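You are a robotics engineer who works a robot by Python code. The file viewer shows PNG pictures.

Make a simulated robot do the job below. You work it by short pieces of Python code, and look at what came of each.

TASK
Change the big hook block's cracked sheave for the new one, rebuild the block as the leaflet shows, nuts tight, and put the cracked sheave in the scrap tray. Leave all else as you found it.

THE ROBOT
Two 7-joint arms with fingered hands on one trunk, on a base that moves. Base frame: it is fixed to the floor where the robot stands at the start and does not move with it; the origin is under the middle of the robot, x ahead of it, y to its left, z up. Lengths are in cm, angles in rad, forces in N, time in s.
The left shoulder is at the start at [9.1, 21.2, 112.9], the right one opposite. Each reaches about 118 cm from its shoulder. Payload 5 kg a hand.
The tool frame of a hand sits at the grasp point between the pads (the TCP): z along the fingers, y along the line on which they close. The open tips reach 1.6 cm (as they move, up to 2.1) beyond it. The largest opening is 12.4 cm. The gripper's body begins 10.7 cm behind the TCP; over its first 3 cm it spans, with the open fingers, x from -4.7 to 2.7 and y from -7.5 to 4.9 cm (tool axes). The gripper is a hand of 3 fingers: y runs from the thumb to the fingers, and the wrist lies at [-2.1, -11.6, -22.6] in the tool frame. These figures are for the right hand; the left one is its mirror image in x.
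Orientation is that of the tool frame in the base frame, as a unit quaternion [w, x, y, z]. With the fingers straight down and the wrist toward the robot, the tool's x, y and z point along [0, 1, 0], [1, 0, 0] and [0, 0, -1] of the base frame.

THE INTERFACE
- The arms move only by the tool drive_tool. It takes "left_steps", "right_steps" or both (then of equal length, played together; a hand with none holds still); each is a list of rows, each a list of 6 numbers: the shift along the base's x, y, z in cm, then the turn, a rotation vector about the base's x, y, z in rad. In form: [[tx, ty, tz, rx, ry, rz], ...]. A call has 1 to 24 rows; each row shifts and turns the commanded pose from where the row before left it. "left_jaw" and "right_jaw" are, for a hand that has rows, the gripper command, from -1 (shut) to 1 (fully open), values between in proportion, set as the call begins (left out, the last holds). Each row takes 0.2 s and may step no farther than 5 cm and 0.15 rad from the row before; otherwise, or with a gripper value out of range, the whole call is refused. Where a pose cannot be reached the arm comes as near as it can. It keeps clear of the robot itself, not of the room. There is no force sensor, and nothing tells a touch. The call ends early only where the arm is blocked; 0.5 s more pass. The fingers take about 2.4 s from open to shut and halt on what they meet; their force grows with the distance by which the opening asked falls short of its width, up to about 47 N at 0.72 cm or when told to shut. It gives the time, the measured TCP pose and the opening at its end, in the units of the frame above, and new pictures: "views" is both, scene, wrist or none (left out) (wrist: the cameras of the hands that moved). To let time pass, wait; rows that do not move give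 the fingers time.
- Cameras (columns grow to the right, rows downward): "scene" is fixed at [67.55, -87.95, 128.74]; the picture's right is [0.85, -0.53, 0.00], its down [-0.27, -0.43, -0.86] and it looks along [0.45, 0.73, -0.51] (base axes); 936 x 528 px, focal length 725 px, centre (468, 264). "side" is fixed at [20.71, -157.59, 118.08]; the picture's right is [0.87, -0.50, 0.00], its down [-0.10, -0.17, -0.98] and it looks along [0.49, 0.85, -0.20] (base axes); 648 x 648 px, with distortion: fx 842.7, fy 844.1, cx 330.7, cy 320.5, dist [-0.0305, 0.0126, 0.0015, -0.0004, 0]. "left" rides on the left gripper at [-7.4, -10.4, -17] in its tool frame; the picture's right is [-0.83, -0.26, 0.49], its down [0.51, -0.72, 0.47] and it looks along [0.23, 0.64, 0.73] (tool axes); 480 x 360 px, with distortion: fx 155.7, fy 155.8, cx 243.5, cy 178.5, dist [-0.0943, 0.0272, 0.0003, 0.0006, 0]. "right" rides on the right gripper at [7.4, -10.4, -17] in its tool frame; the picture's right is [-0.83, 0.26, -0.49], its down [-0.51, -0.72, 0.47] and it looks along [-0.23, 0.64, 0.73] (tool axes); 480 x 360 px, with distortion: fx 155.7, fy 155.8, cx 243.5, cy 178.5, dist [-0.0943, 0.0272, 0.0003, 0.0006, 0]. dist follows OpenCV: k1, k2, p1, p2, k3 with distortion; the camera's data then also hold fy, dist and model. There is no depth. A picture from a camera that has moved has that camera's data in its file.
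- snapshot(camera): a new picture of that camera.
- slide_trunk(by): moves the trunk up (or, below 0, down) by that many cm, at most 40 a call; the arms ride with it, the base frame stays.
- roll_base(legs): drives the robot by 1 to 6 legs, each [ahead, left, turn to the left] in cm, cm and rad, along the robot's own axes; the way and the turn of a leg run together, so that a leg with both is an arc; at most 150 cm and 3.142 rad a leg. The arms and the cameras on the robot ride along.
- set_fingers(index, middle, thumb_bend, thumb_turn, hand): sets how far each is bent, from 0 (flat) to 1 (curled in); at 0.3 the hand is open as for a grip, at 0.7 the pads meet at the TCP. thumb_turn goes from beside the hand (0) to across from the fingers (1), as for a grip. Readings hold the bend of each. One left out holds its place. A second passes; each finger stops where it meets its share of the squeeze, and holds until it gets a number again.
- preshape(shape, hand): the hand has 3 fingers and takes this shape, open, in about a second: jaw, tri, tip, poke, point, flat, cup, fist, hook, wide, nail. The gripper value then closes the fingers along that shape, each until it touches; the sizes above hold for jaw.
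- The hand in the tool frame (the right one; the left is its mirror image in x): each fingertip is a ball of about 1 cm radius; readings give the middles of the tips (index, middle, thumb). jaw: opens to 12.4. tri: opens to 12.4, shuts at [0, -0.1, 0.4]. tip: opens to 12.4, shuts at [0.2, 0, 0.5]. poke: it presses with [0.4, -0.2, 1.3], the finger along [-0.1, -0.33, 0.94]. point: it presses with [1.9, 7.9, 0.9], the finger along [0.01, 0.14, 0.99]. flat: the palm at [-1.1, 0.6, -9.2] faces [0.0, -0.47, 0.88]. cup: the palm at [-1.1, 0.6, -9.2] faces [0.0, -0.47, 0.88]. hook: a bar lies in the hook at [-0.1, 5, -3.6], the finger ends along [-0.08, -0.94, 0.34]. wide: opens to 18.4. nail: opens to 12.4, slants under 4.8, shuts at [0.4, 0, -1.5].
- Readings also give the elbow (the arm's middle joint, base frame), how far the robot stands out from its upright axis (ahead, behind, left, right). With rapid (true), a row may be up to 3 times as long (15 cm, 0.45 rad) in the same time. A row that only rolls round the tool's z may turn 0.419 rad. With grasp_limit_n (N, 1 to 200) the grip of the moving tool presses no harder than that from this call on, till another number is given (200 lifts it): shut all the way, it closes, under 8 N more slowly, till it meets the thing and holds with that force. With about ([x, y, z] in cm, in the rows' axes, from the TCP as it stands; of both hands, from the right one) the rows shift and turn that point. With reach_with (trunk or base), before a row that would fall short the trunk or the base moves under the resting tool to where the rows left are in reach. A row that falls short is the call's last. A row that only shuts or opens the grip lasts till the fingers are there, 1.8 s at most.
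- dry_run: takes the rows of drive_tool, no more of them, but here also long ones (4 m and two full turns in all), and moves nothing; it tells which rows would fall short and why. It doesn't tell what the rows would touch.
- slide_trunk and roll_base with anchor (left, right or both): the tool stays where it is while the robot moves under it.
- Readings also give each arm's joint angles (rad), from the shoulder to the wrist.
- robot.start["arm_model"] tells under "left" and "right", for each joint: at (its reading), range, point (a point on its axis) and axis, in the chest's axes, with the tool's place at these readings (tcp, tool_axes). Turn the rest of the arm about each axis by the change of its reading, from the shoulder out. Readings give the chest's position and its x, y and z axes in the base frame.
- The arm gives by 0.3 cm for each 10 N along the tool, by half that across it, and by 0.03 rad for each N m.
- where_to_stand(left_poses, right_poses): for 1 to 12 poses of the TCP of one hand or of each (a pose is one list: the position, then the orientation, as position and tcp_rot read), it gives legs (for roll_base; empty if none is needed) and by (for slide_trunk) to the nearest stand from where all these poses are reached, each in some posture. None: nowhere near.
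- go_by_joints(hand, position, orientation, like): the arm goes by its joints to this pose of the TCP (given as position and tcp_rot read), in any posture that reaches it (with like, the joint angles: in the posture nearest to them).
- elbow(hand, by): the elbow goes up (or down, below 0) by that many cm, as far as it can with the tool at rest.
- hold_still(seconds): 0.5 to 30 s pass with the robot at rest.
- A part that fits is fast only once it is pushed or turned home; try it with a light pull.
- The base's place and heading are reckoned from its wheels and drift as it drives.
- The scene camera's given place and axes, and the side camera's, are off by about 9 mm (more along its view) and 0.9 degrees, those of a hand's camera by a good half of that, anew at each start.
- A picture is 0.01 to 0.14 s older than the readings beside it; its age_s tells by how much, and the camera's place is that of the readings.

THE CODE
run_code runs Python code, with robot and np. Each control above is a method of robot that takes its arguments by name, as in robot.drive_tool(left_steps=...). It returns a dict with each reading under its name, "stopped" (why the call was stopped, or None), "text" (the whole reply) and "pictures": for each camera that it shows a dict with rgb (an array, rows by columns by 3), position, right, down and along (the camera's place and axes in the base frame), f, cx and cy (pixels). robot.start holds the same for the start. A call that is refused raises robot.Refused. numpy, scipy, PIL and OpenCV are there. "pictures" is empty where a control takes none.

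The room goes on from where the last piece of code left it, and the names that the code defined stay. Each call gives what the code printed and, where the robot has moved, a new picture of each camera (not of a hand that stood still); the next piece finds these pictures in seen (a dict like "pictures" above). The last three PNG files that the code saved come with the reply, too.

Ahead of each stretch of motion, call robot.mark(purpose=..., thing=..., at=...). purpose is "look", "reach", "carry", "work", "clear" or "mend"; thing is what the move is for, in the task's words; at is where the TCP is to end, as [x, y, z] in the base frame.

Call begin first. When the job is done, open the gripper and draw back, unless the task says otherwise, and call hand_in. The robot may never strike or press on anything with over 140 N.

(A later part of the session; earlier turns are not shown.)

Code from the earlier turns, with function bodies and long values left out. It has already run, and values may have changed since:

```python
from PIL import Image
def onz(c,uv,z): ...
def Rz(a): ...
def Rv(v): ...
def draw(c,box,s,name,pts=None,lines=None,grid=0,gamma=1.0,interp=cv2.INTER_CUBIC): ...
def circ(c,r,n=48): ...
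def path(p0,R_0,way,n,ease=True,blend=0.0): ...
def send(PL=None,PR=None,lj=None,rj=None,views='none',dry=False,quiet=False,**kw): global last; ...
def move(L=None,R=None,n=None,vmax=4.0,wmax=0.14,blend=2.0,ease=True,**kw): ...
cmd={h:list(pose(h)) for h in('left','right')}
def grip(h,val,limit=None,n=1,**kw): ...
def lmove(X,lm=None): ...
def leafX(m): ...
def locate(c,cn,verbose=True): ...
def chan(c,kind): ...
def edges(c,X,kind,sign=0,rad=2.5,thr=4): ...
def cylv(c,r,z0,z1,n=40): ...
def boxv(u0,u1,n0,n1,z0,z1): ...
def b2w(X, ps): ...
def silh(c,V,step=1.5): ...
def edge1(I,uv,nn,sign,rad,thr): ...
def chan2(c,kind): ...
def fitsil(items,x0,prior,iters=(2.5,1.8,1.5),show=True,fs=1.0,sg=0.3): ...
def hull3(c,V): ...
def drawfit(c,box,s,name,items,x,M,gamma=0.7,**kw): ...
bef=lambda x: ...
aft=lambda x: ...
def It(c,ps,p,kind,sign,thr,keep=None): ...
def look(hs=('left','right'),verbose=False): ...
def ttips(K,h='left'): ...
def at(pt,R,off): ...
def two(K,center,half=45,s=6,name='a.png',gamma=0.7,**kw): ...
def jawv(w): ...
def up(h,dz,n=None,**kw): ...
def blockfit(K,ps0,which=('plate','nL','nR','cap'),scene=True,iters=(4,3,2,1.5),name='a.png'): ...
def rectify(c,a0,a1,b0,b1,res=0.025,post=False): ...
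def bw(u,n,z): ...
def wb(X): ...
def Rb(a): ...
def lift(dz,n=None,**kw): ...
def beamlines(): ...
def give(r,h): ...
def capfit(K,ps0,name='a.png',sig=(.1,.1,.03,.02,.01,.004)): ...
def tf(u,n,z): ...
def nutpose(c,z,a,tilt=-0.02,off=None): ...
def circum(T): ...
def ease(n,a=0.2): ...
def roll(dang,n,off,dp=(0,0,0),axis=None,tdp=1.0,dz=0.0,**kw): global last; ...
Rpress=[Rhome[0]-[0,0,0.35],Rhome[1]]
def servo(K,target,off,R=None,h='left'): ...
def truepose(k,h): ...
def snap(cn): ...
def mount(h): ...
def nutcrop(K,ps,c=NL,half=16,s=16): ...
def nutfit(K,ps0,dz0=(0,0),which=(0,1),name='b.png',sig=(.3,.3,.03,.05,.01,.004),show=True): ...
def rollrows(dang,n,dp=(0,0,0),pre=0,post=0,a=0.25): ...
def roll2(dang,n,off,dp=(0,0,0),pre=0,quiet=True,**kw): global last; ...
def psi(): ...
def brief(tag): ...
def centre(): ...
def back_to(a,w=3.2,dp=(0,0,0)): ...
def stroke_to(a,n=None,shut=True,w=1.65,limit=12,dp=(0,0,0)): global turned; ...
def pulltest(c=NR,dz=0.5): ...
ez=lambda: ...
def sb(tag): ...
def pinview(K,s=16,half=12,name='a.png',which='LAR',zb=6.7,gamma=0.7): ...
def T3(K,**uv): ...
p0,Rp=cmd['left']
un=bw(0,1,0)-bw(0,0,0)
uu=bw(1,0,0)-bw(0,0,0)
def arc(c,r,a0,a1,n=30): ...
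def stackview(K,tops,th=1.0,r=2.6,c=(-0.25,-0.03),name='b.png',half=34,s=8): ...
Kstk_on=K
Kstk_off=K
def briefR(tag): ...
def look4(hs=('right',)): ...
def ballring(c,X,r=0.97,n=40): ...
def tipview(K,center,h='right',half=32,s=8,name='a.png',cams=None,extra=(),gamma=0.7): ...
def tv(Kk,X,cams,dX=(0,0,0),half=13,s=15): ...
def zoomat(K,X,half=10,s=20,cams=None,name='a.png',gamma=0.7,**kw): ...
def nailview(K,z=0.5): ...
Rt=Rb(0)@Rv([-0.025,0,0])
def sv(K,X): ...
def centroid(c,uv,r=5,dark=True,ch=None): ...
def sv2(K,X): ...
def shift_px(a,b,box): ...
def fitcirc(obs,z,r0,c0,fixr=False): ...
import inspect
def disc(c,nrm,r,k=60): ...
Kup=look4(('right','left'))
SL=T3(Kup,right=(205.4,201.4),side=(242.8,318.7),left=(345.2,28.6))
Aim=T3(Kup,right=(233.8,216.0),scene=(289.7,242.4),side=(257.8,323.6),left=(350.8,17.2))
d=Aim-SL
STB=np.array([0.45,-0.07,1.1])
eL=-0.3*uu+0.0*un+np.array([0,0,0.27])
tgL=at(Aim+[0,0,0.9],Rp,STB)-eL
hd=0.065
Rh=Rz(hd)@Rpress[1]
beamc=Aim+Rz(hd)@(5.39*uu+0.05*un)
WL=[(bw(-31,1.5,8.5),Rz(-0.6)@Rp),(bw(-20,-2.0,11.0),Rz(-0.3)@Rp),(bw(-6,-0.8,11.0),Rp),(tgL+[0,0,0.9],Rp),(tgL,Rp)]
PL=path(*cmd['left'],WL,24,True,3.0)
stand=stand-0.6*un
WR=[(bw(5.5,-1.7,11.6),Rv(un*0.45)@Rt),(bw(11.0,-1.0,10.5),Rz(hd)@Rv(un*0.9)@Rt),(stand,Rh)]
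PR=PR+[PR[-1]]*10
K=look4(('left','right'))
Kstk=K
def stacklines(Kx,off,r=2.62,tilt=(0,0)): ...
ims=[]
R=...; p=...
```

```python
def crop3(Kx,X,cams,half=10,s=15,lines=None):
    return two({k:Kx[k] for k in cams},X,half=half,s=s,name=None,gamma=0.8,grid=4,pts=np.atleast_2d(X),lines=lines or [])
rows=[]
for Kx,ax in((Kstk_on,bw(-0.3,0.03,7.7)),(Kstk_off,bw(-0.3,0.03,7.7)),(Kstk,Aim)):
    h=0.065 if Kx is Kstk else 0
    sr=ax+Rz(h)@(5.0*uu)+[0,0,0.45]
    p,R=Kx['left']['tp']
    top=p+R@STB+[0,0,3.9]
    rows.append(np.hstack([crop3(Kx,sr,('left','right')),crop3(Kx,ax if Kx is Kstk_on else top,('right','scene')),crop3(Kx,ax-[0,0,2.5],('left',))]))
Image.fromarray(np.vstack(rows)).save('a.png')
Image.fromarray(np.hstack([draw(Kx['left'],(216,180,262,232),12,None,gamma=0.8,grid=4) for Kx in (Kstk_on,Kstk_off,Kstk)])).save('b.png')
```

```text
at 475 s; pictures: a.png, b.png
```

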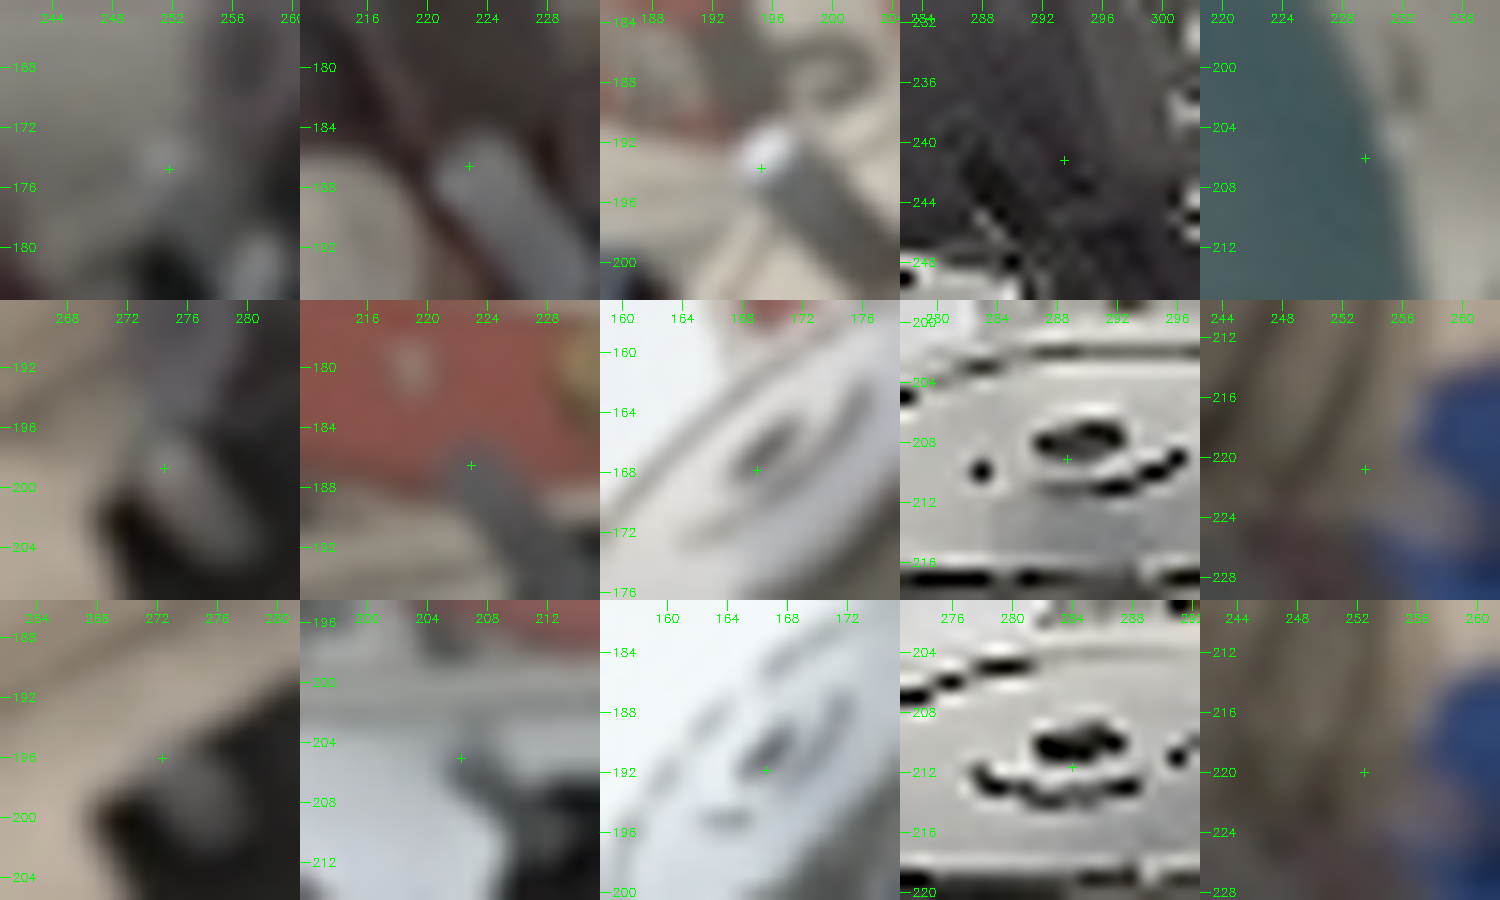

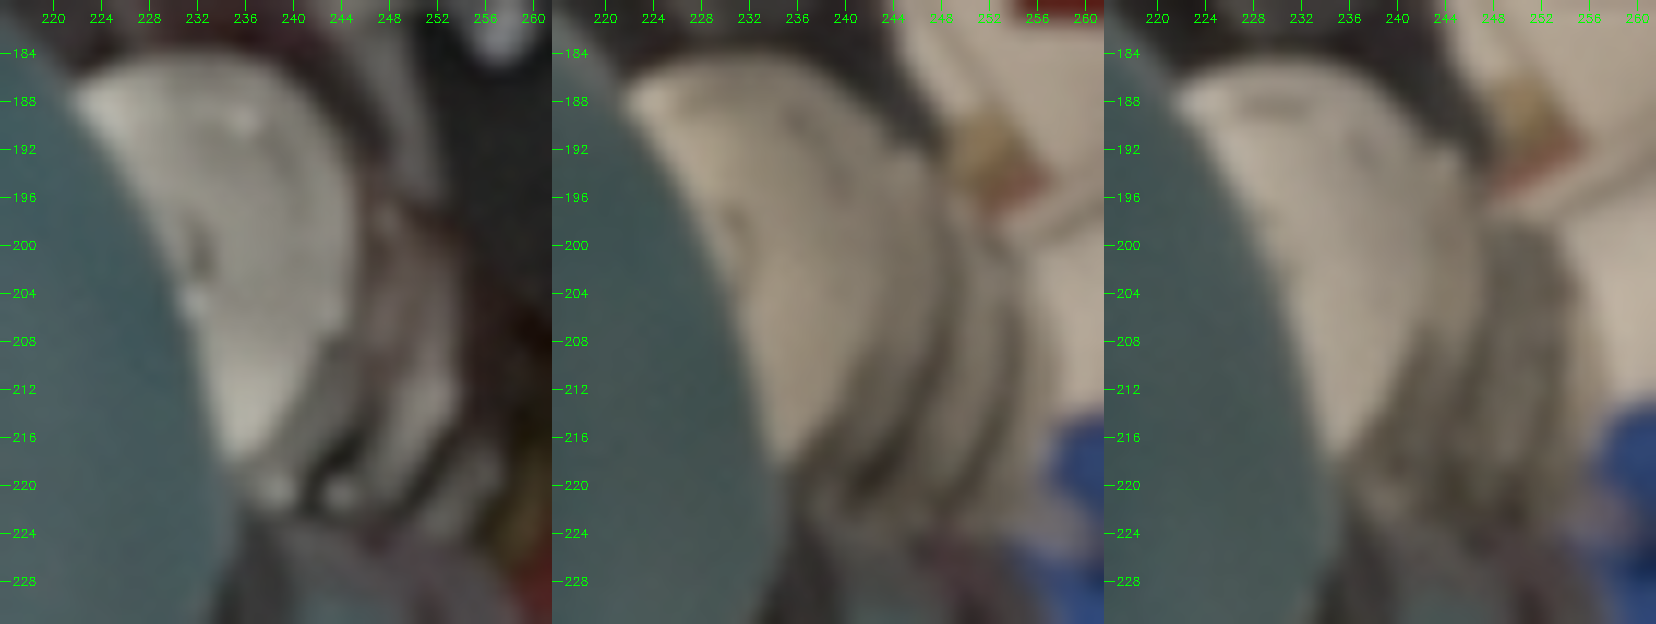

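```python
import cv2
from scipy import ndimage as ndi
def avgsnap(cam,n=6):
    return np.mean([robot.snapshot(camera=cam)['pictures'][cam]['rgb'].astype(float) for _ in range(n)],0)
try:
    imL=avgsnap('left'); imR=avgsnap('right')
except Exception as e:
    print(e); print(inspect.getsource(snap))
print(Kstk['left'].keys())
def gray(a): return np.asarray(a,float)@[0.3,0.59,0.11]
def prof(im,c,ang,r0,r1,w=2.0):
    g=gray(im); d=np.array([np.cos(ang),np.sin(ang)]); t=np.array([-d[1],d[0]]); rr=np.arange(r0,r1,0.1)
    out=0
    for s in np.linspace(-w,w,5):
        P=np.array(c)+np.outer(rr,d)+s*t; out=out+ndi.map_coordinates(g,[P[:,1],P[:,0]],order=3)
    return rr,out/5
from PIL import ImageDraw
def plot(curves,W=800,H=260):
    im=Image.new('RGB',(W,H),'white'); d=ImageDraw.Draw(im)
    x0,x1=curves[0][0][0],curves[0][0][-1]
    for x in range(int(np.ceil(x0)),int(x1)+1):
        X=(x-x0)/(x1-x0)*W; d.line([(X,0),(X,H)],fill=(220,220,220)); d.text((X+1,0),str(x),fill='black')
    for (x,y),c in zip(curves,['red','green','blue','black']):
        y=(y-y.min())/(y.max()-y.min()); d.line(list(zip((x-x0)/(x1-x0)*W,H-10-y*(H-25))),fill=c,width=2)
    return np.array(im)
ims=[Kstk_on['left']['rgb'],Kstk_off['left']['rgb'],imL]
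P=[plot([prof(i,(228,203),a,8,36,1.5) for i in ims]) for a in (-1.45,-1.0,-0.45,0.0,0.3,0.6)]
Image.fromarray(np.vstack([np.hstack(P[i:i+2]) for i in (0,2,4)])).save('a.png')
```

```text
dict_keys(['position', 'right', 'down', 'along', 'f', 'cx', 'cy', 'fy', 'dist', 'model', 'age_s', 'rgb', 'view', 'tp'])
at 475 s; pictures: a.png
```

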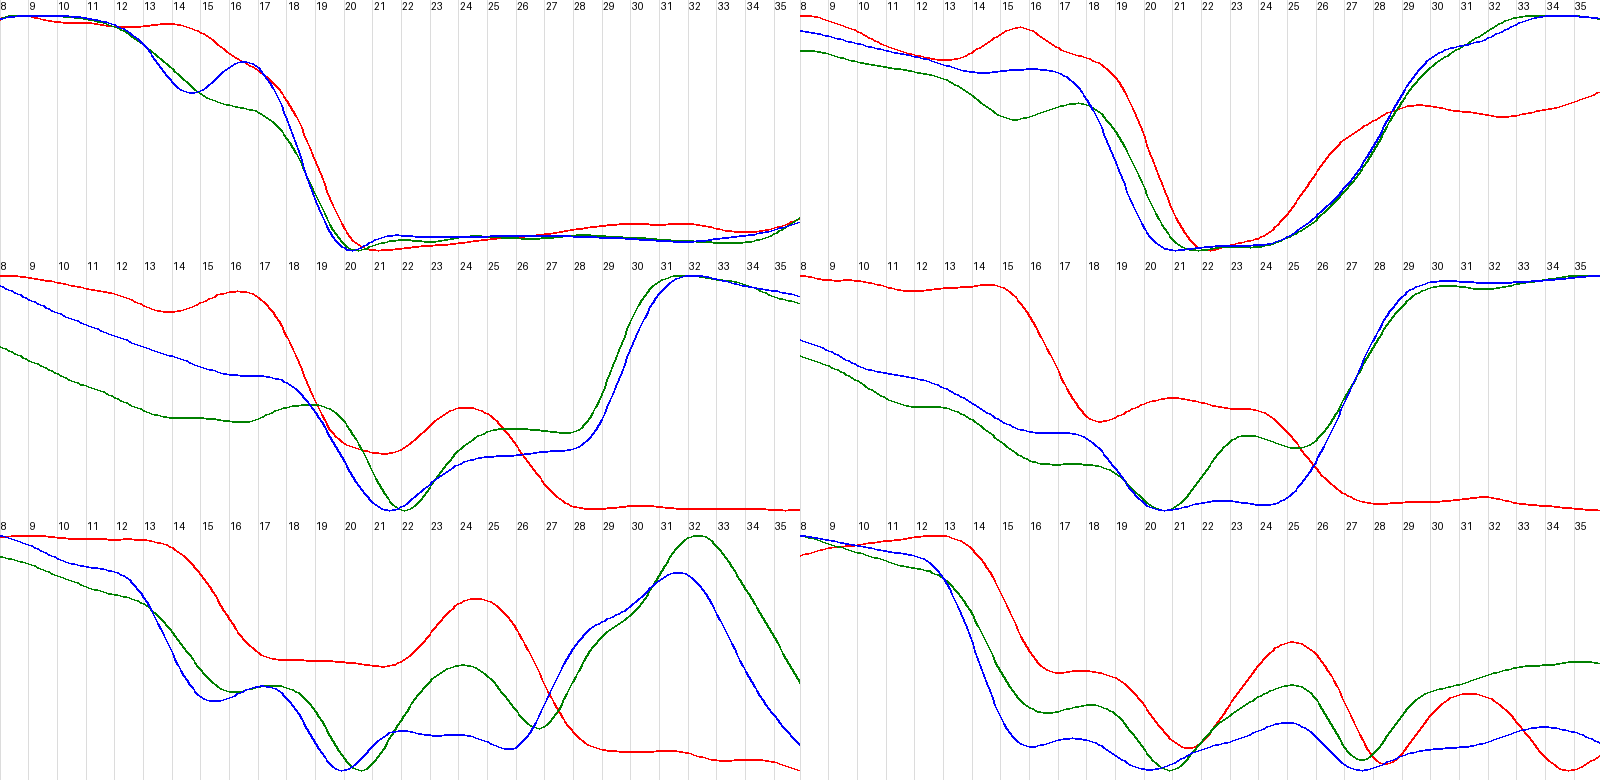

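```python
Kn={k:dict(Kstk[k]) for k in Kstk}; Kn['left']['rgb']=imL.astype(np.uint8); Kn['right']['rgb']=imR.astype(np.uint8); Kn['scene']['rgb']=avgsnap('scene').astype(np.uint8)
def pinlines(cam,top,L,r):
    v=top-np.array(cam['position']); s=np.cross(v,[0,0,1.]); s/=np.linalg.norm(s)
    return [np.linspace(top+k*r*s,top+k*r*s-[0,0,L],10) for k in(-1,1)]+[circ(top-[0,0,L],r),circ(top,r)]
rows=[]
for Kx,ax,h in((Kstk_on,bw(-0.3,0.03,7.7),0),(Kstk_off,bw(-0.3,0.03,7.7),0),(Kn,Aim,0.065)):
    sr=ax+Rz(h)@(5.0*uu)+[0,0,0.45]
    r_=[]
    for c,X in(('left',ax-[0,0,5]),('left',sr-[0,0,1]),('right',ax-[0,0,4]),('right',sr-[0,0,1])):
        ln=pinlines(Kx[c],ax,5.7,0.35)+pinlines(Kx[c],sr,2.0,0.28)
        r_.append(two({c:Kx[c]},X,half=14,s=14,name=None,gamma=0.6,lines=ln))
    rows.append(np.hstack(r_))
Image.fromarray(np.vstack(rows)).save('a.png')
Htop=T3(Kn,right=(166.6,190.9),scene=(284.4,210.3))
p,R=Kn['left']['tp']
for z in (87.6,87.7,87.8):
    for c,uv in(('right',(166.6,190.9)),('scene',(284.4,210.3))):
        X=onz(Kn[c],uv,z); print(z,c,np.round(R.T@(X-p),2),np.round((Aim-X)@np.c_[uu,un],2))
```

```text
[93.3  -0.08 87.61] blk [-0.66 -0.52 12.48] [[-0.0, -0.1], [-0.0, 0.1]]
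87.6 right [ 0.71  0.23 -2.79] [ 0.29 -0.05]
87.6 scene [ 0.78  0.29 -2.79] [ 0.36 -0.11]
87.7 right [ 0.47  0.13 -2.9 ] [0.05 0.06]
87.7 scene [ 0.6   0.18 -2.89] [0.18 0.01]
87.8 right [ 0.22  0.03 -3.  ] [-0.19  0.16]
87.8 scene [ 0.42  0.06 -3.  ] [0.   0.12]
at 475 s; pictures: a.png
```

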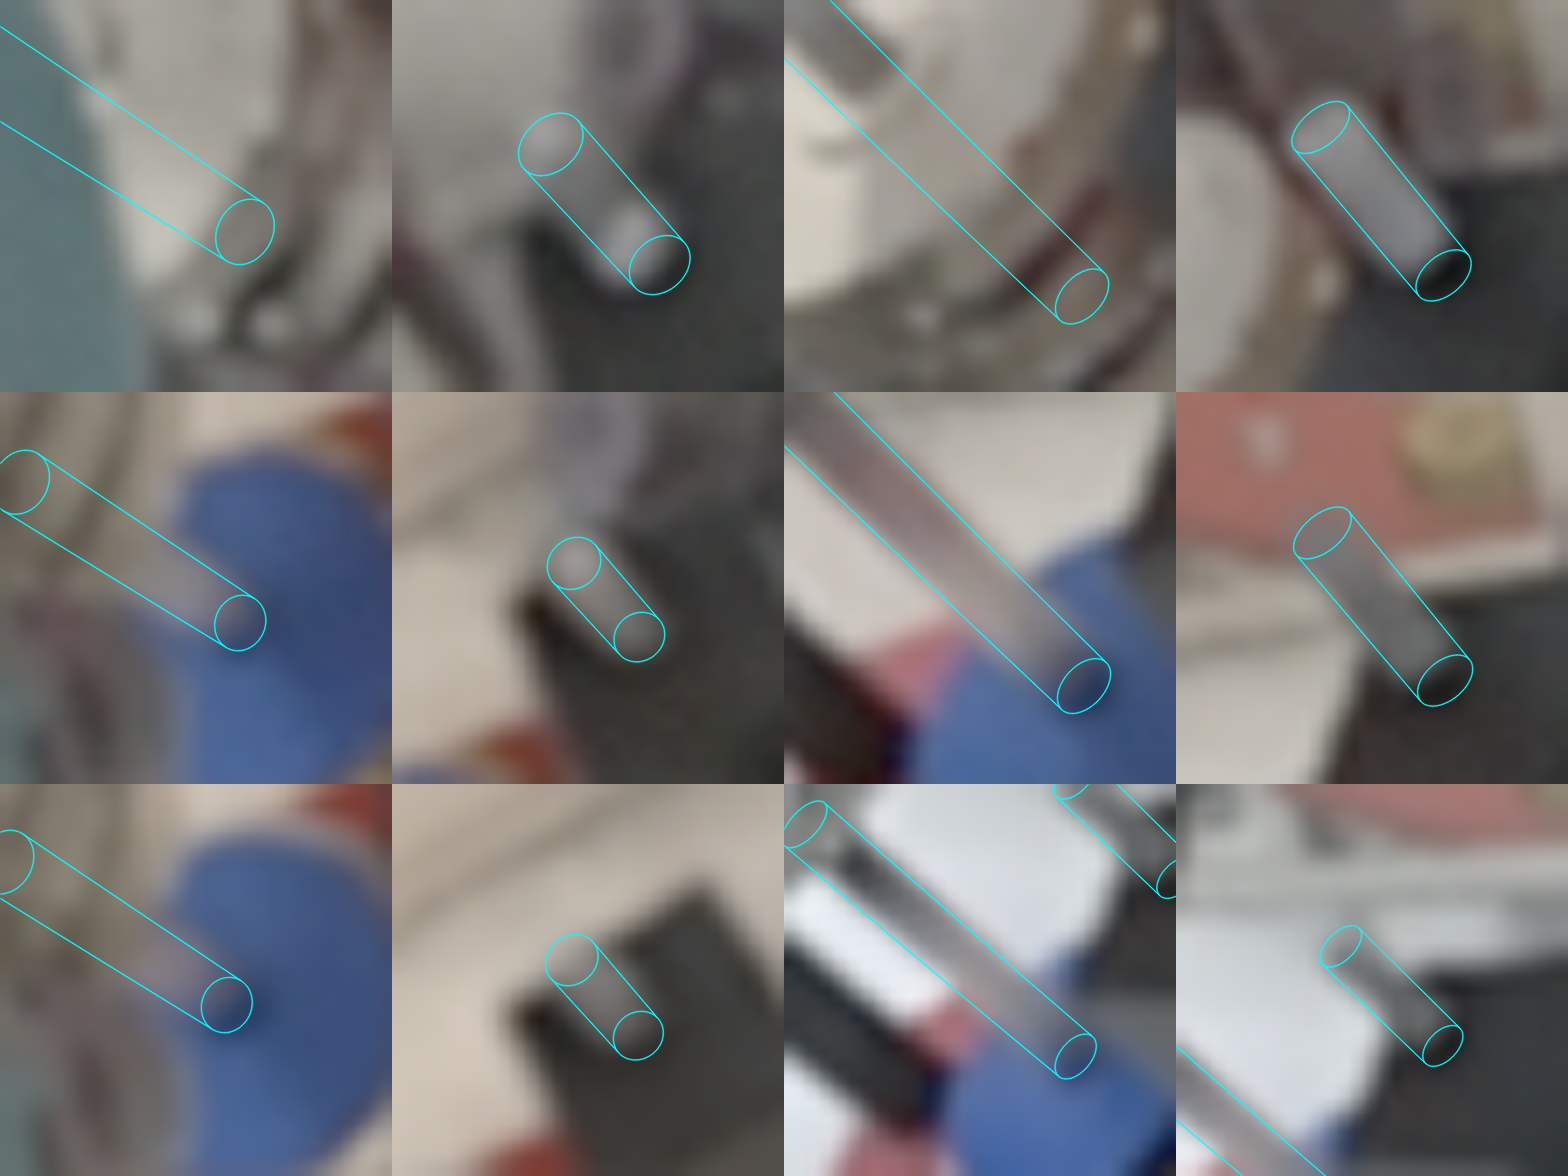

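```python
STB=np.array([0.67,0.08,1.1])
p=cmd['left'][0]+0.25*uu+0.02*un+[0,0,-0.62]
move(L=[(p,Rp)],n=4,quiet=True); brief('L')
K=look4(('left','right'))
p,R=K['left']['tp']; print(p+R@STB, (Aim-(p+R@STB))@np.c_[uu,un,[0,0,1]])
def stackview(K,name='a.png'):
    p,R=K['left']['tp']; c=p+R@STB
    a=two({k:K[k] for k in ('left','right','scene')},c+[0,0,1.5],half=30,s=8,name=None,gamma=0.7)
    b=two({k:K[k] for k in ('side','right','scene')},np.r_[Aim[:2],c[2]+3.9],half=12,s=20,name=None,gamma=0.8,grid=4,pts=np.array([np.r_[Aim[:2],c[2]+3.92]]))
    Image.fromarray(np.vstack([a,b])).save(name)
stackview(K)
```

```text
L t 476.4 w 4.5 err [-0.35  0.28  0.16] tips [[-0.86, 3.04, 0.49], [1.57, 3.38, 0.36], [-0.09, -3.21, 0.25]] z [8.57 8.7  8.66] q6 -1.525 elb 108.03
Traceback (most recent call last):
  File "code21", line 12, in look
    k=locate(snap(h),h,verbose); out[h]=k
  File "code19", line 13, in locate
    v={'cn':cn,'c':c,'pre':False,'x':np.zeros(6)}; m=leafmatch(c,vcam(v),rad=4,step=9)
                                                     ~~~~~~~~~^^^^^^^^^^^^^^^^^^^^^^^^
  File "code13", line 25, in leafmatch
    ren=cv2.GaussianBlur(ren,(0,0),blur*ss); img=cv2.resize(gray(c),None,fx=ss,fy=ss,interpolation=cv2.INTER_CUBIC)
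                                                            ~~~~^^^
  File "code178", line 10, in gray
    def gray(a): return np.asarray(a,float)@[0.3,0.59,0.11]
                        ~~~~~~~~~~^^^^^^^^^
TypeError: float() argument must be a string or a real number, not 'dict'
at 476 s; pictures: scene, left, side
```

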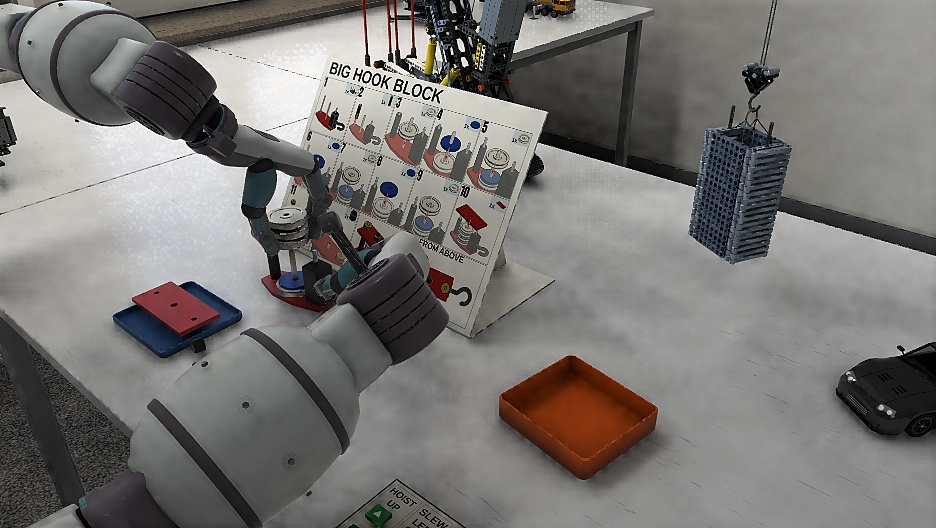

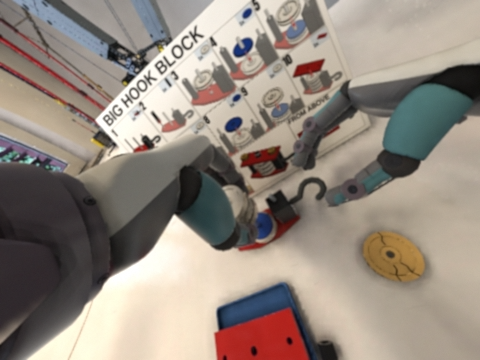

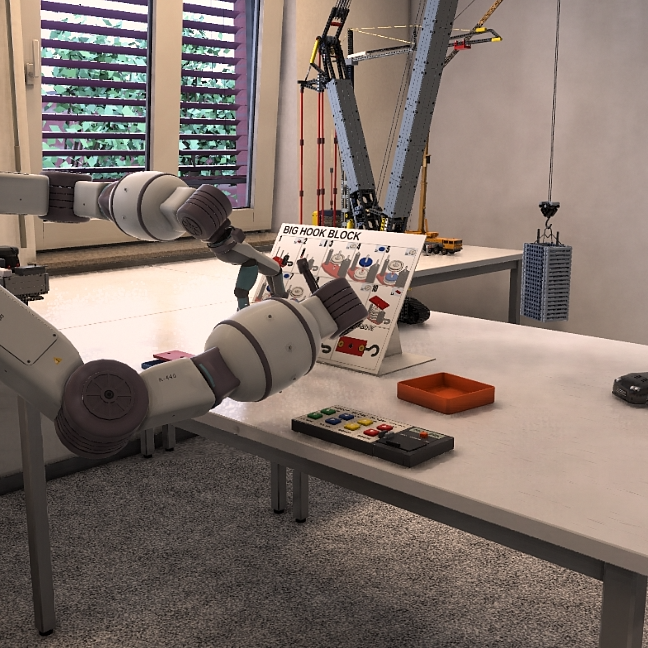

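```python
import linecache,re,types
src={k:''.join(v[2]) for k,v in linecache.cache.items() if k.startswith('code') and len(v)>2}
for k in sorted(src,key=lambda s:int(s[4:])):
    for nm in ('gray','prof','plot','disc','avgsnap','crop3','pinlines'):
        for m in re.finditer(r'^def '+nm+r'\(.*(\n    .*)*',src[k],re.M): print(k,m.group(0)[:200].replace('\n',' | '))
used={}
def names(co):
    s=set(co.co_names)
    for c in co.co_consts:
        if isinstance(c,types.CodeType): s|=names(c)
    return s
for nm,f in list(globals().items()):
    if isinstance(f,types.FunctionType):
        for g in names(f.__code__):
            if g in globals() and not isinstance(globals()[g],(types.FunctionType,types.ModuleType,type)): used.setdefault(g,[]).append(nm)
print(used)
```

```text
code13 def gray(c):  |     return np.asarray(c['rgb']).astype(np.float32)
code167 def disc(c,nrm,r,k=60): |     nrm=np.array(nrm)/np.linalg.norm(nrm); a=np.cross(nrm,[1,0,0]); a/=np.linalg.norm(a); b=np.cross(nrm,a) |     t=np.linspace(0,2*np.pi,k); return c+r*(np.outer(np.cos(t),a)+np
code177 def crop3(Kx,X,cams,half=10,s=15,lines=None): |     return two({k:Kx[k] for k in cams},X,half=half,s=s,name=None,gamma=0.8,grid=4,pts=np.atleast_2d(X),lines=lines or [])
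code178 def gray(a): return np.asarray(a,float)@[0.3,0.59,0.11]
code178 def prof(im,c,ang,r0,r1,w=2.0): |     g=gray(im); d=np.array([np.cos(ang),np.sin(ang)]); t=np.array([-d[1],d[0]]); rr=np.arange(r0,r1,0.1) |     out=0 |     for s in np.linspace(-w,w,5): |         P=np.array(
code178 def plot(curves,W=800,H=260): |     im=Image.new('RGB',(W,H),'white'); d=ImageDraw.Draw(im) |     x0,x1=curves[0][0][0],curves[0][0][-1] |     for x in range(int(np.ceil(x0)),int(x1)+1): |         X=(x-x0)/(x
code178 def avgsnap(cam,n=6): |     return np.mean([robot.snapshot(camera=cam)['pictures'][cam]['rgb'].astype(float) for _ in range(n)],0)
code179 def pinlines(cam,top,L,r): |     v=top-np.array(cam['position']); s=np.cross(v,[0,0,1.]); s/=np.linalg.norm(s) |     return [np.linspace(top+k*r*s,top+k*r*s-[0,0,L],10) for k in(-1,1)]+[circ(top-[0,0,L],r
{'c_': ['proj', 'ray', 'circ', 'Rhold', 'leafmatch', 'BA2', 'edges', 'cylv', 'fitsil', 'Rb', 'arc'], 'T': ['proj', 'tips', 'fix', 'BA', 'fk', 'path', 'torows', 'report', 'ik', 'ikfree', 'vcam', 'BA2', 'snap', 'lmove', 'b2w', 'fitsil', 'truepose', 'look', 'ttips', 'wb', 'fitcirc'], 'last': ['sb', 'pose', 'send', 'ik', 'ez', 'ikfree', 'ttips', 'roll', 'roll2', 'brief', 'pulltest', 'briefR'], 'cmd': ['sb', 'report', 'send', 'move', 'ez', 'grip', 'look', 'up', 'lift', 'roll', 'servo', 'roll2', 'psi', 'brief', 'centre', 'pulltest', 'briefR'], 'cal': ['fix', 'BA', 'BA2'], 'OBS': ['ob', 'BA', 'BA2'], 'PTS': ['BA', 'BA2', 'rectify'], 'CAMS': ['BA', 'BA2'], 'x': ['BA', 'ik', 'ikfree', 'BA2', 'locate', 'fitsil', 'fitcirc'], 'r_': ['BA', 'path', 'torows', 'ik', 'ikfree', 'leafmatch', 'BA2', 'locate', 'cylv', 'fitsil', 'hull3', 'bef', 'capfit', 'circum', 'roll', 'nutfit', 'rollrows', 'fitcirc'], 'B': ['bf', 'tob', 'Rdown', 'Rhold'], 'AM': ['fk', 'ik'],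 'robot': ['send', 'snap', 'roll', 'roll2', 'avgsnap'], 'LOG': ['send', 'give', 'roll', 'roll2'], 'R0': ['Rdown'], 'e1': ['plane'], 'PL0': ['plane'], 'e2': ['plane'], 'plx': ['plane', 'BA2'], 'REF': ['leafmatch'], 'refmask': ['leafmatch'], 'S': ['leafmatch', 'addview', 'BA2', 'leafcheck', 'leafX'], 'VIEWS': ['addview', 'viewof', 'BA2'], 'DR': ['vcam', 'BA2'], 'MNT': ['snap', 'mount'], 'LC': ['lmove'], 'LM': ['lmove'], 'TC': ['f', 'tf'], 'th': ['f', 'tf'], 'parts': ['It', 'blockfit', 'capfit', 'nutfit'], 'dims': ['blockfit', 'capfit', 'nutfit'], 'PS': ['bw', 'beamlines', 'psi'], 'NUTO': ['nutpose', 'centre', 'stroke_to', 'back_to'], 'OFF': ['nutpose', 'centre'], 'psi_c': ['stroke_to', 'back_to'], 'turned': ['stroke_to', 'pulltest'], 'PITCH': ['stroke_to'], 'pins': ['pinview'], 'items': ['T3'], 'Ab': ['nailview'], 'un': ['stacklines'], 'uu': ['stacklines']}
at 476 s; pictures: none, as the robot has not moved
```

```python
m=re.search(r'^def gray\(.*(\n    .*)*',src['code13'],re.M); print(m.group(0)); exec(m.group(0))
def lum(a): return np.asarray(a,float)@[0.3,0.59,0.11]
exec(re.search(r'^def prof\(.*(\n    .*)*',src['code178'],re.M).group(0).replace('gray(','lum('))
K=look4(('left','right'))
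p,R=K['left']['tp']; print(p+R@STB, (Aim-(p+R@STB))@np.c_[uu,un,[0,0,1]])
def stackview(K,name='a.png'):
    p,R=K['left']['tp']; c=p+R@STB
    a=two({k:K[k] for k in ('left','right','scene')},c+[0,0,1.5],half=30,s=8,name=None,gamma=0.7)
    b=two({k:K[k] for k in ('side','right','scene')},np.r_[Aim[:2],c[2]+3.9],half=12,s=20,name=None,gamma=0.8,grid=4,pts=np.array([np.r_[Aim[:2],c[2]+3.92]]))
    Image.fromarray(np.vstack([a,b])).save(name)
stackview(K)
```

```text
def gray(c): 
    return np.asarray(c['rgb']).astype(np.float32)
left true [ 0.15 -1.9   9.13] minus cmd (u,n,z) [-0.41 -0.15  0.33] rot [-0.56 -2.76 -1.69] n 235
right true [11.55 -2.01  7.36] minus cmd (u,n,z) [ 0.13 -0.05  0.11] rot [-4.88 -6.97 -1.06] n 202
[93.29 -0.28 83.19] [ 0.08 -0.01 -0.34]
at 476 s; pictures: a.png
```

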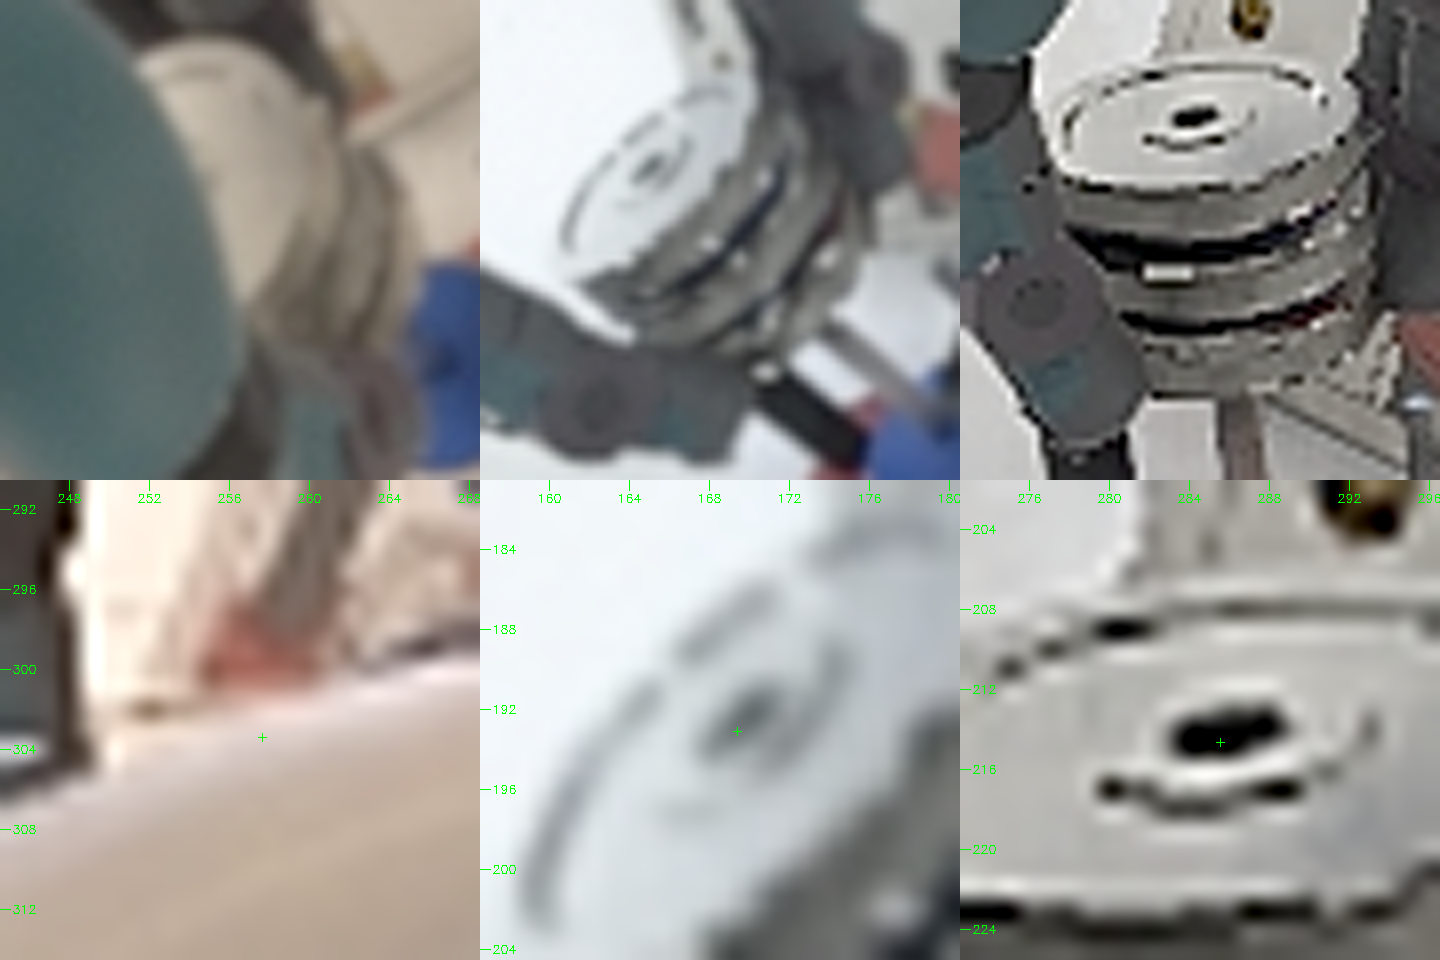

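```python
p0=cmd['left'][0]
move(L=[(p0+0.08*uu+[0,0,-0.2],Rp),(p0+0.08*uu+[0,0,-0.6],Rp)],n=5,blend=0.1,quiet=True); brief('L')
K=look4(('left','right'))
p,R=K['left']['tp']; print(p+R@STB, (Aim-(p+R@STB))@np.c_[uu,un,[0,0,1]])
stackview(K)
```

```text
L t 477.8 w 4.5 err [-0.34  0.48  0.27] tips [[-0.86, 3.04, 0.49], [1.57, 3.38, 0.36], [-0.09, -3.21, 0.25]] z [8.08 8.21 8.17] q6 -1.52 elb 107.84
left true [ 0.21 -1.94  8.46] minus cmd (u,n,z) [-0.43 -0.19  0.26] rot [-0.2  -2.75 -1.4 ] n 240
right true [11.54 -2.02  7.36] minus cmd (u,n,z) [ 0.12 -0.06  0.12] rot [-4.72 -7.15 -1.24] n 201
[93.27 -0.34 82.51] [0.02 0.02 0.33]
at 478 s; pictures: scene, left, side, a.png
```

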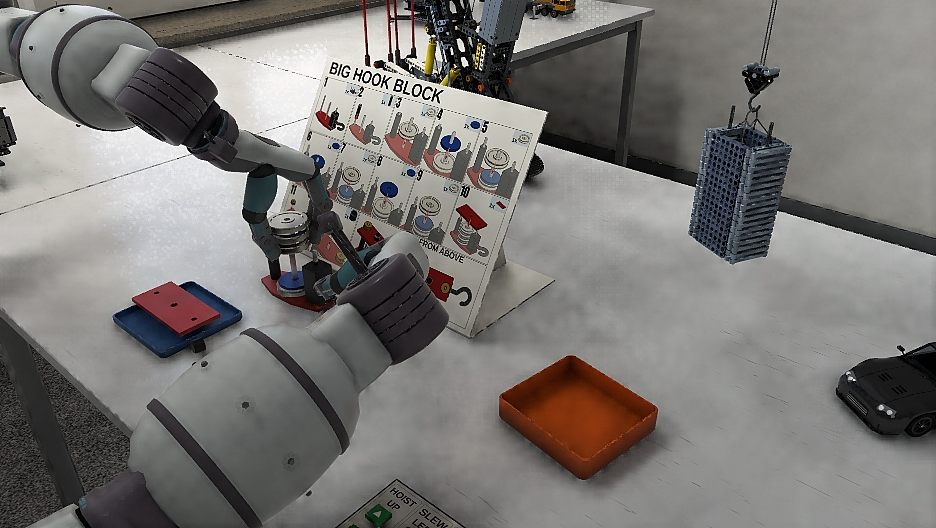

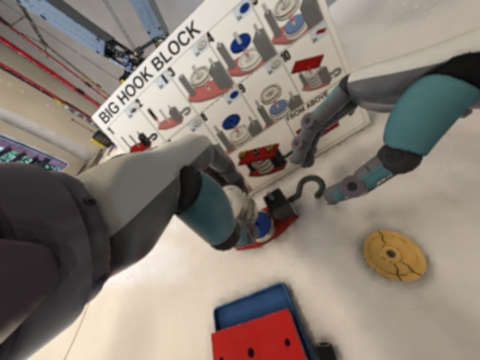

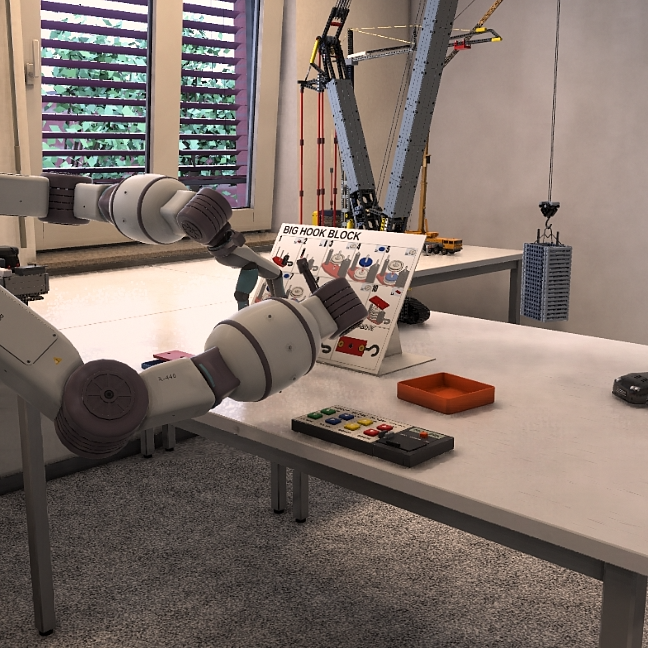

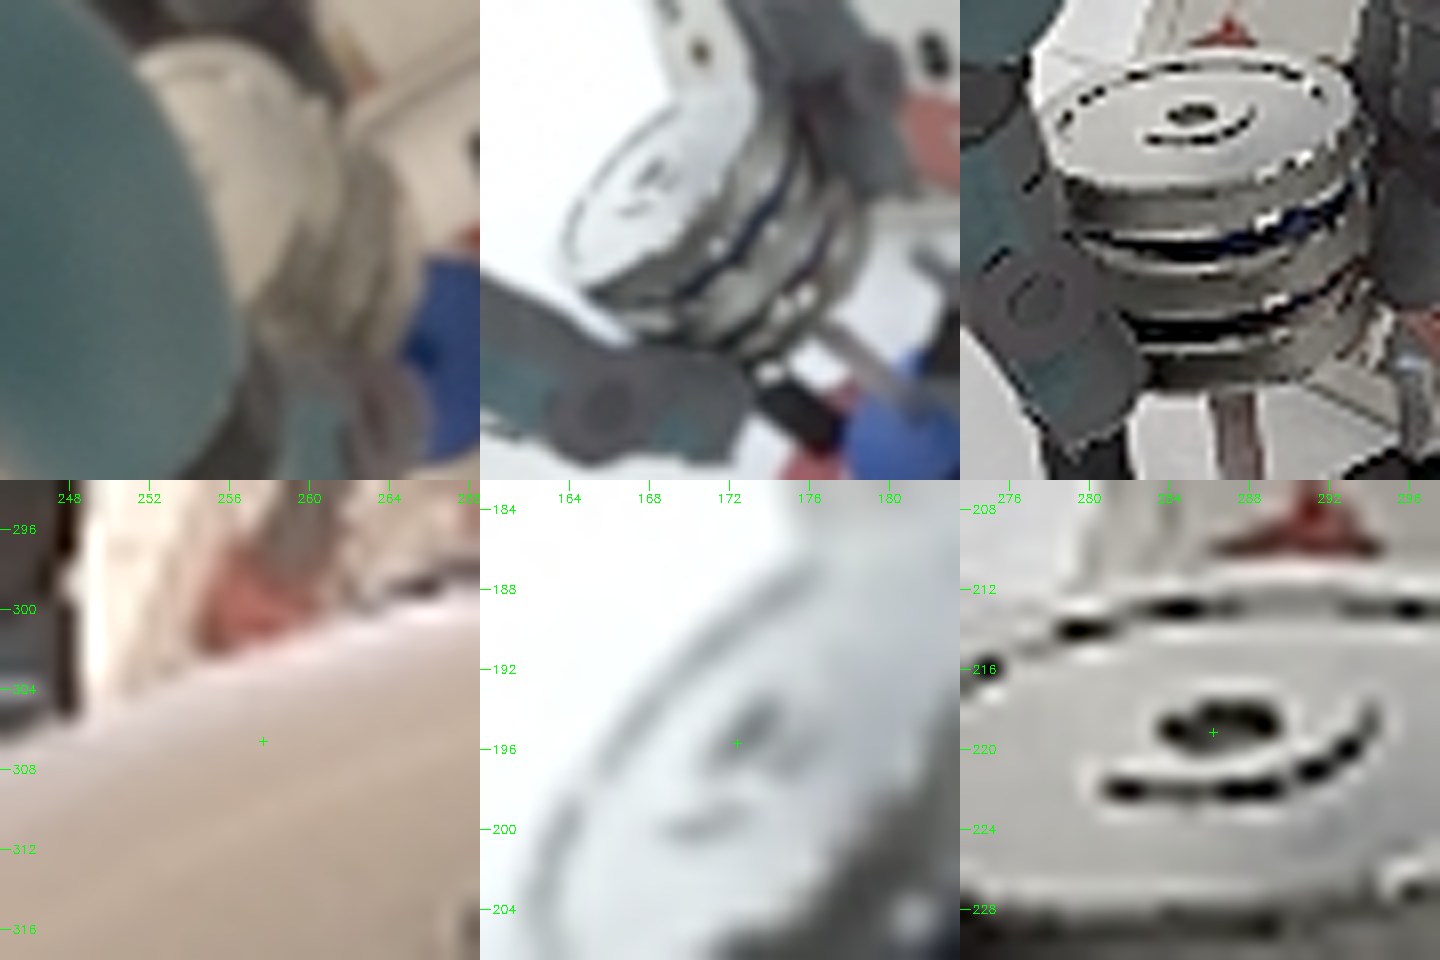

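```python
up('left',-1.55,n=7,quiet=True); brief('L')
K=look4(('left','right'))
p,R=K['left']['tp']; print(p+R@STB, (Aim-(p+R@STB))@np.c_[uu,un,[0,0,1]])
stackview(K)
```

```text
L t 479.5 w 4.5 err [-0.23  0.27  0.07] tips [[-0.86, 3.04, 0.49], [1.57, 3.38, 0.36], [-0.09, -3.21, 0.25]] z [6.33 6.47 6.42] q6 -1.503 elb 107.28
left true [ 0.3  -1.89  6.91] minus cmd (u,n,z) [-0.34 -0.14  0.26] rot [ 0.31 -4.25 -2.  ] n 251
right true [11.53 -2.02  7.38] minus cmd (u,n,z) [ 0.11 -0.06  0.13] rot [-4.8  -7.59 -1.51] n 201
[93.35 -0.42 80.96] [-0.08 -0.04  1.88]
at 480 s; pictures: scene, left, side, a.png
```

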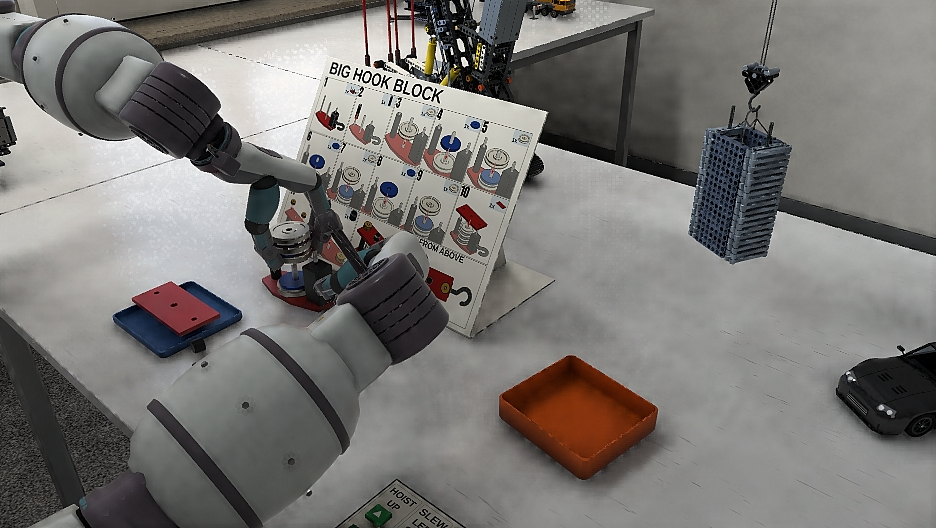

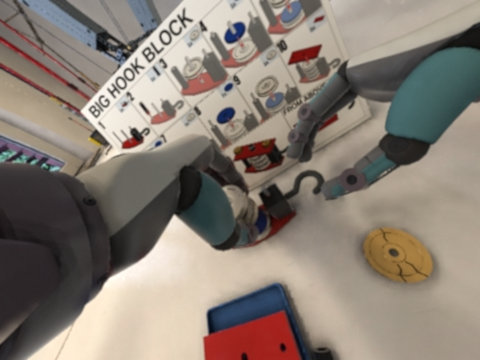

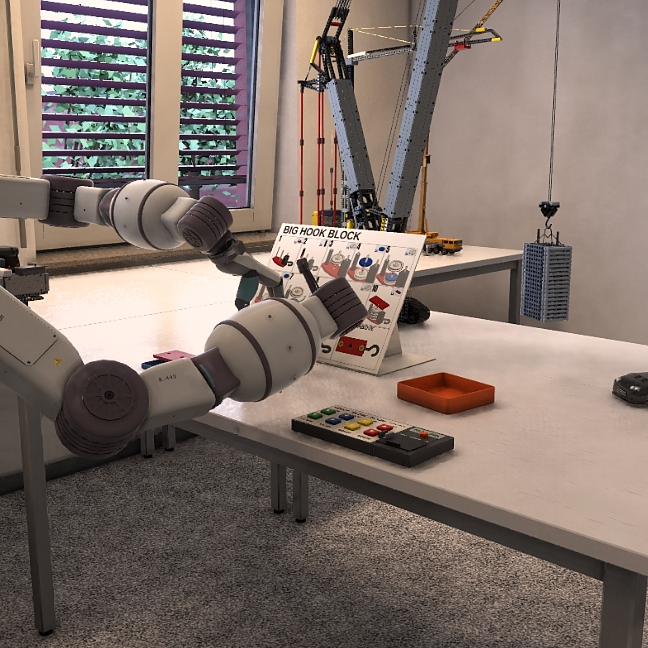

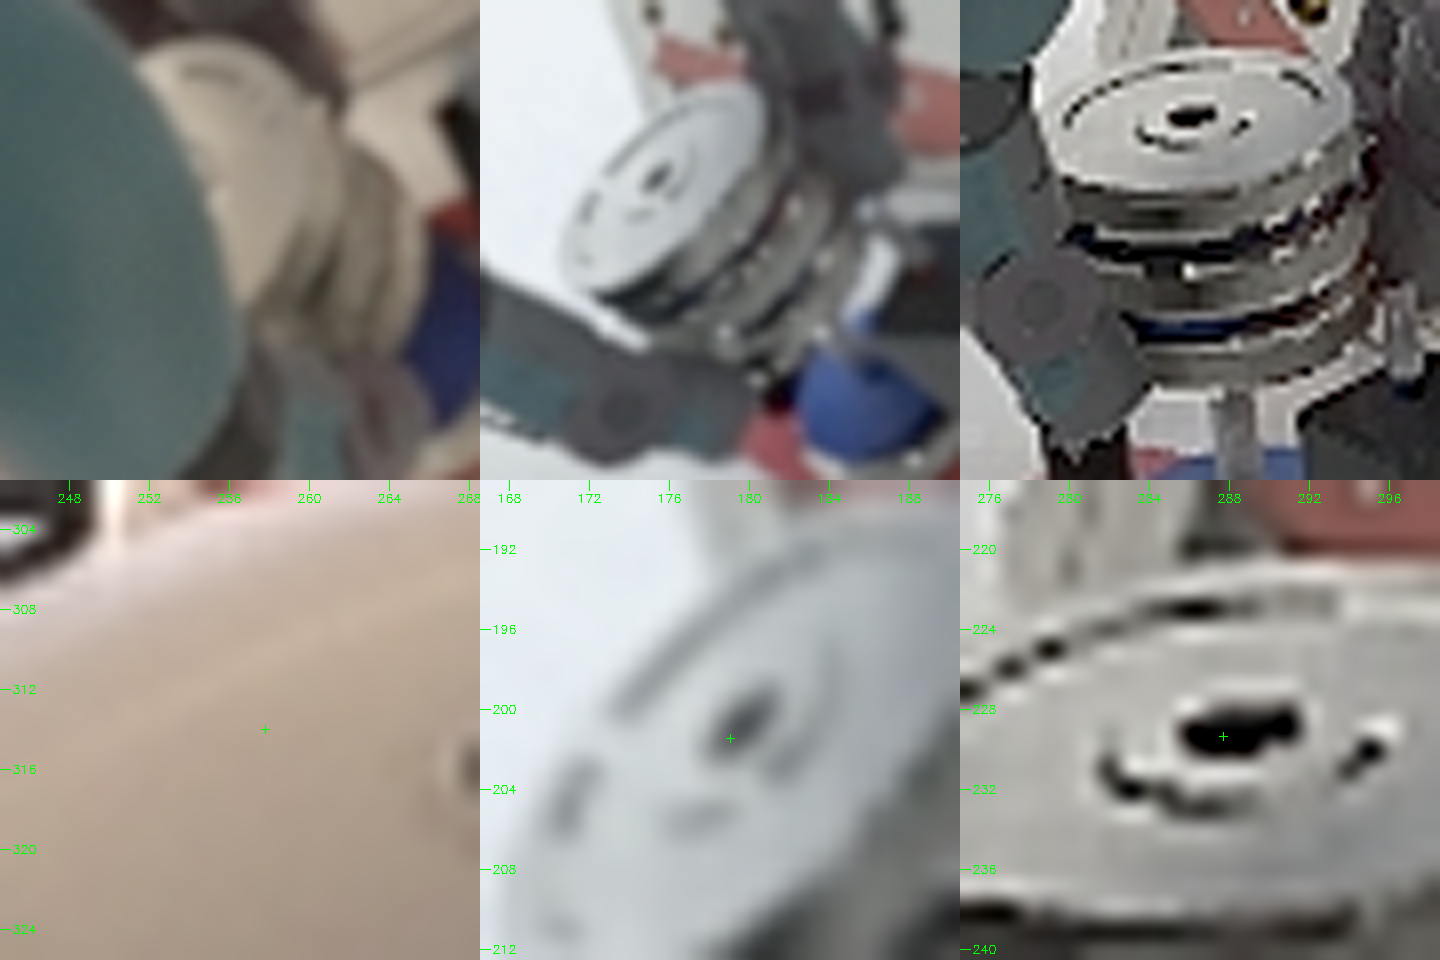

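```python
move(L=[(cmd['left'][0]-0.04*uu-0.03*un+[0,0,-1.5],Rp)],n=7,quiet=True); brief('L')
K=look4(('left','right'))
p,R=K['left']['tp']; print(p+R@STB, (Aim-(p+R@STB))@np.c_[uu,un,[0,0,1]])
stackview(K)
```

```text
L t 481.2 w 4.5 err [-0.28  0.3   0.05] tips [[-0.86, 3.04, 0.49], [1.57, 3.38, 0.36], [-0.09, -3.21, 0.25]] z [4.81 4.95 4.9 ] q6 -1.492 elb 106.47
left true [ 0.23 -1.95  5.38] minus cmd (u,n,z) [-0.37 -0.17  0.23] rot [ 0.03 -4.57 -1.45] n 251
right true [11.54 -2.02  7.36] minus cmd (u,n,z) [ 0.13 -0.05  0.11] rot [-4.55 -7.4  -1.47] n 203
[93.27 -0.37 79.44] [-0.03  0.02  3.41]
at 481 s; pictures: scene, left, side, a.png
```

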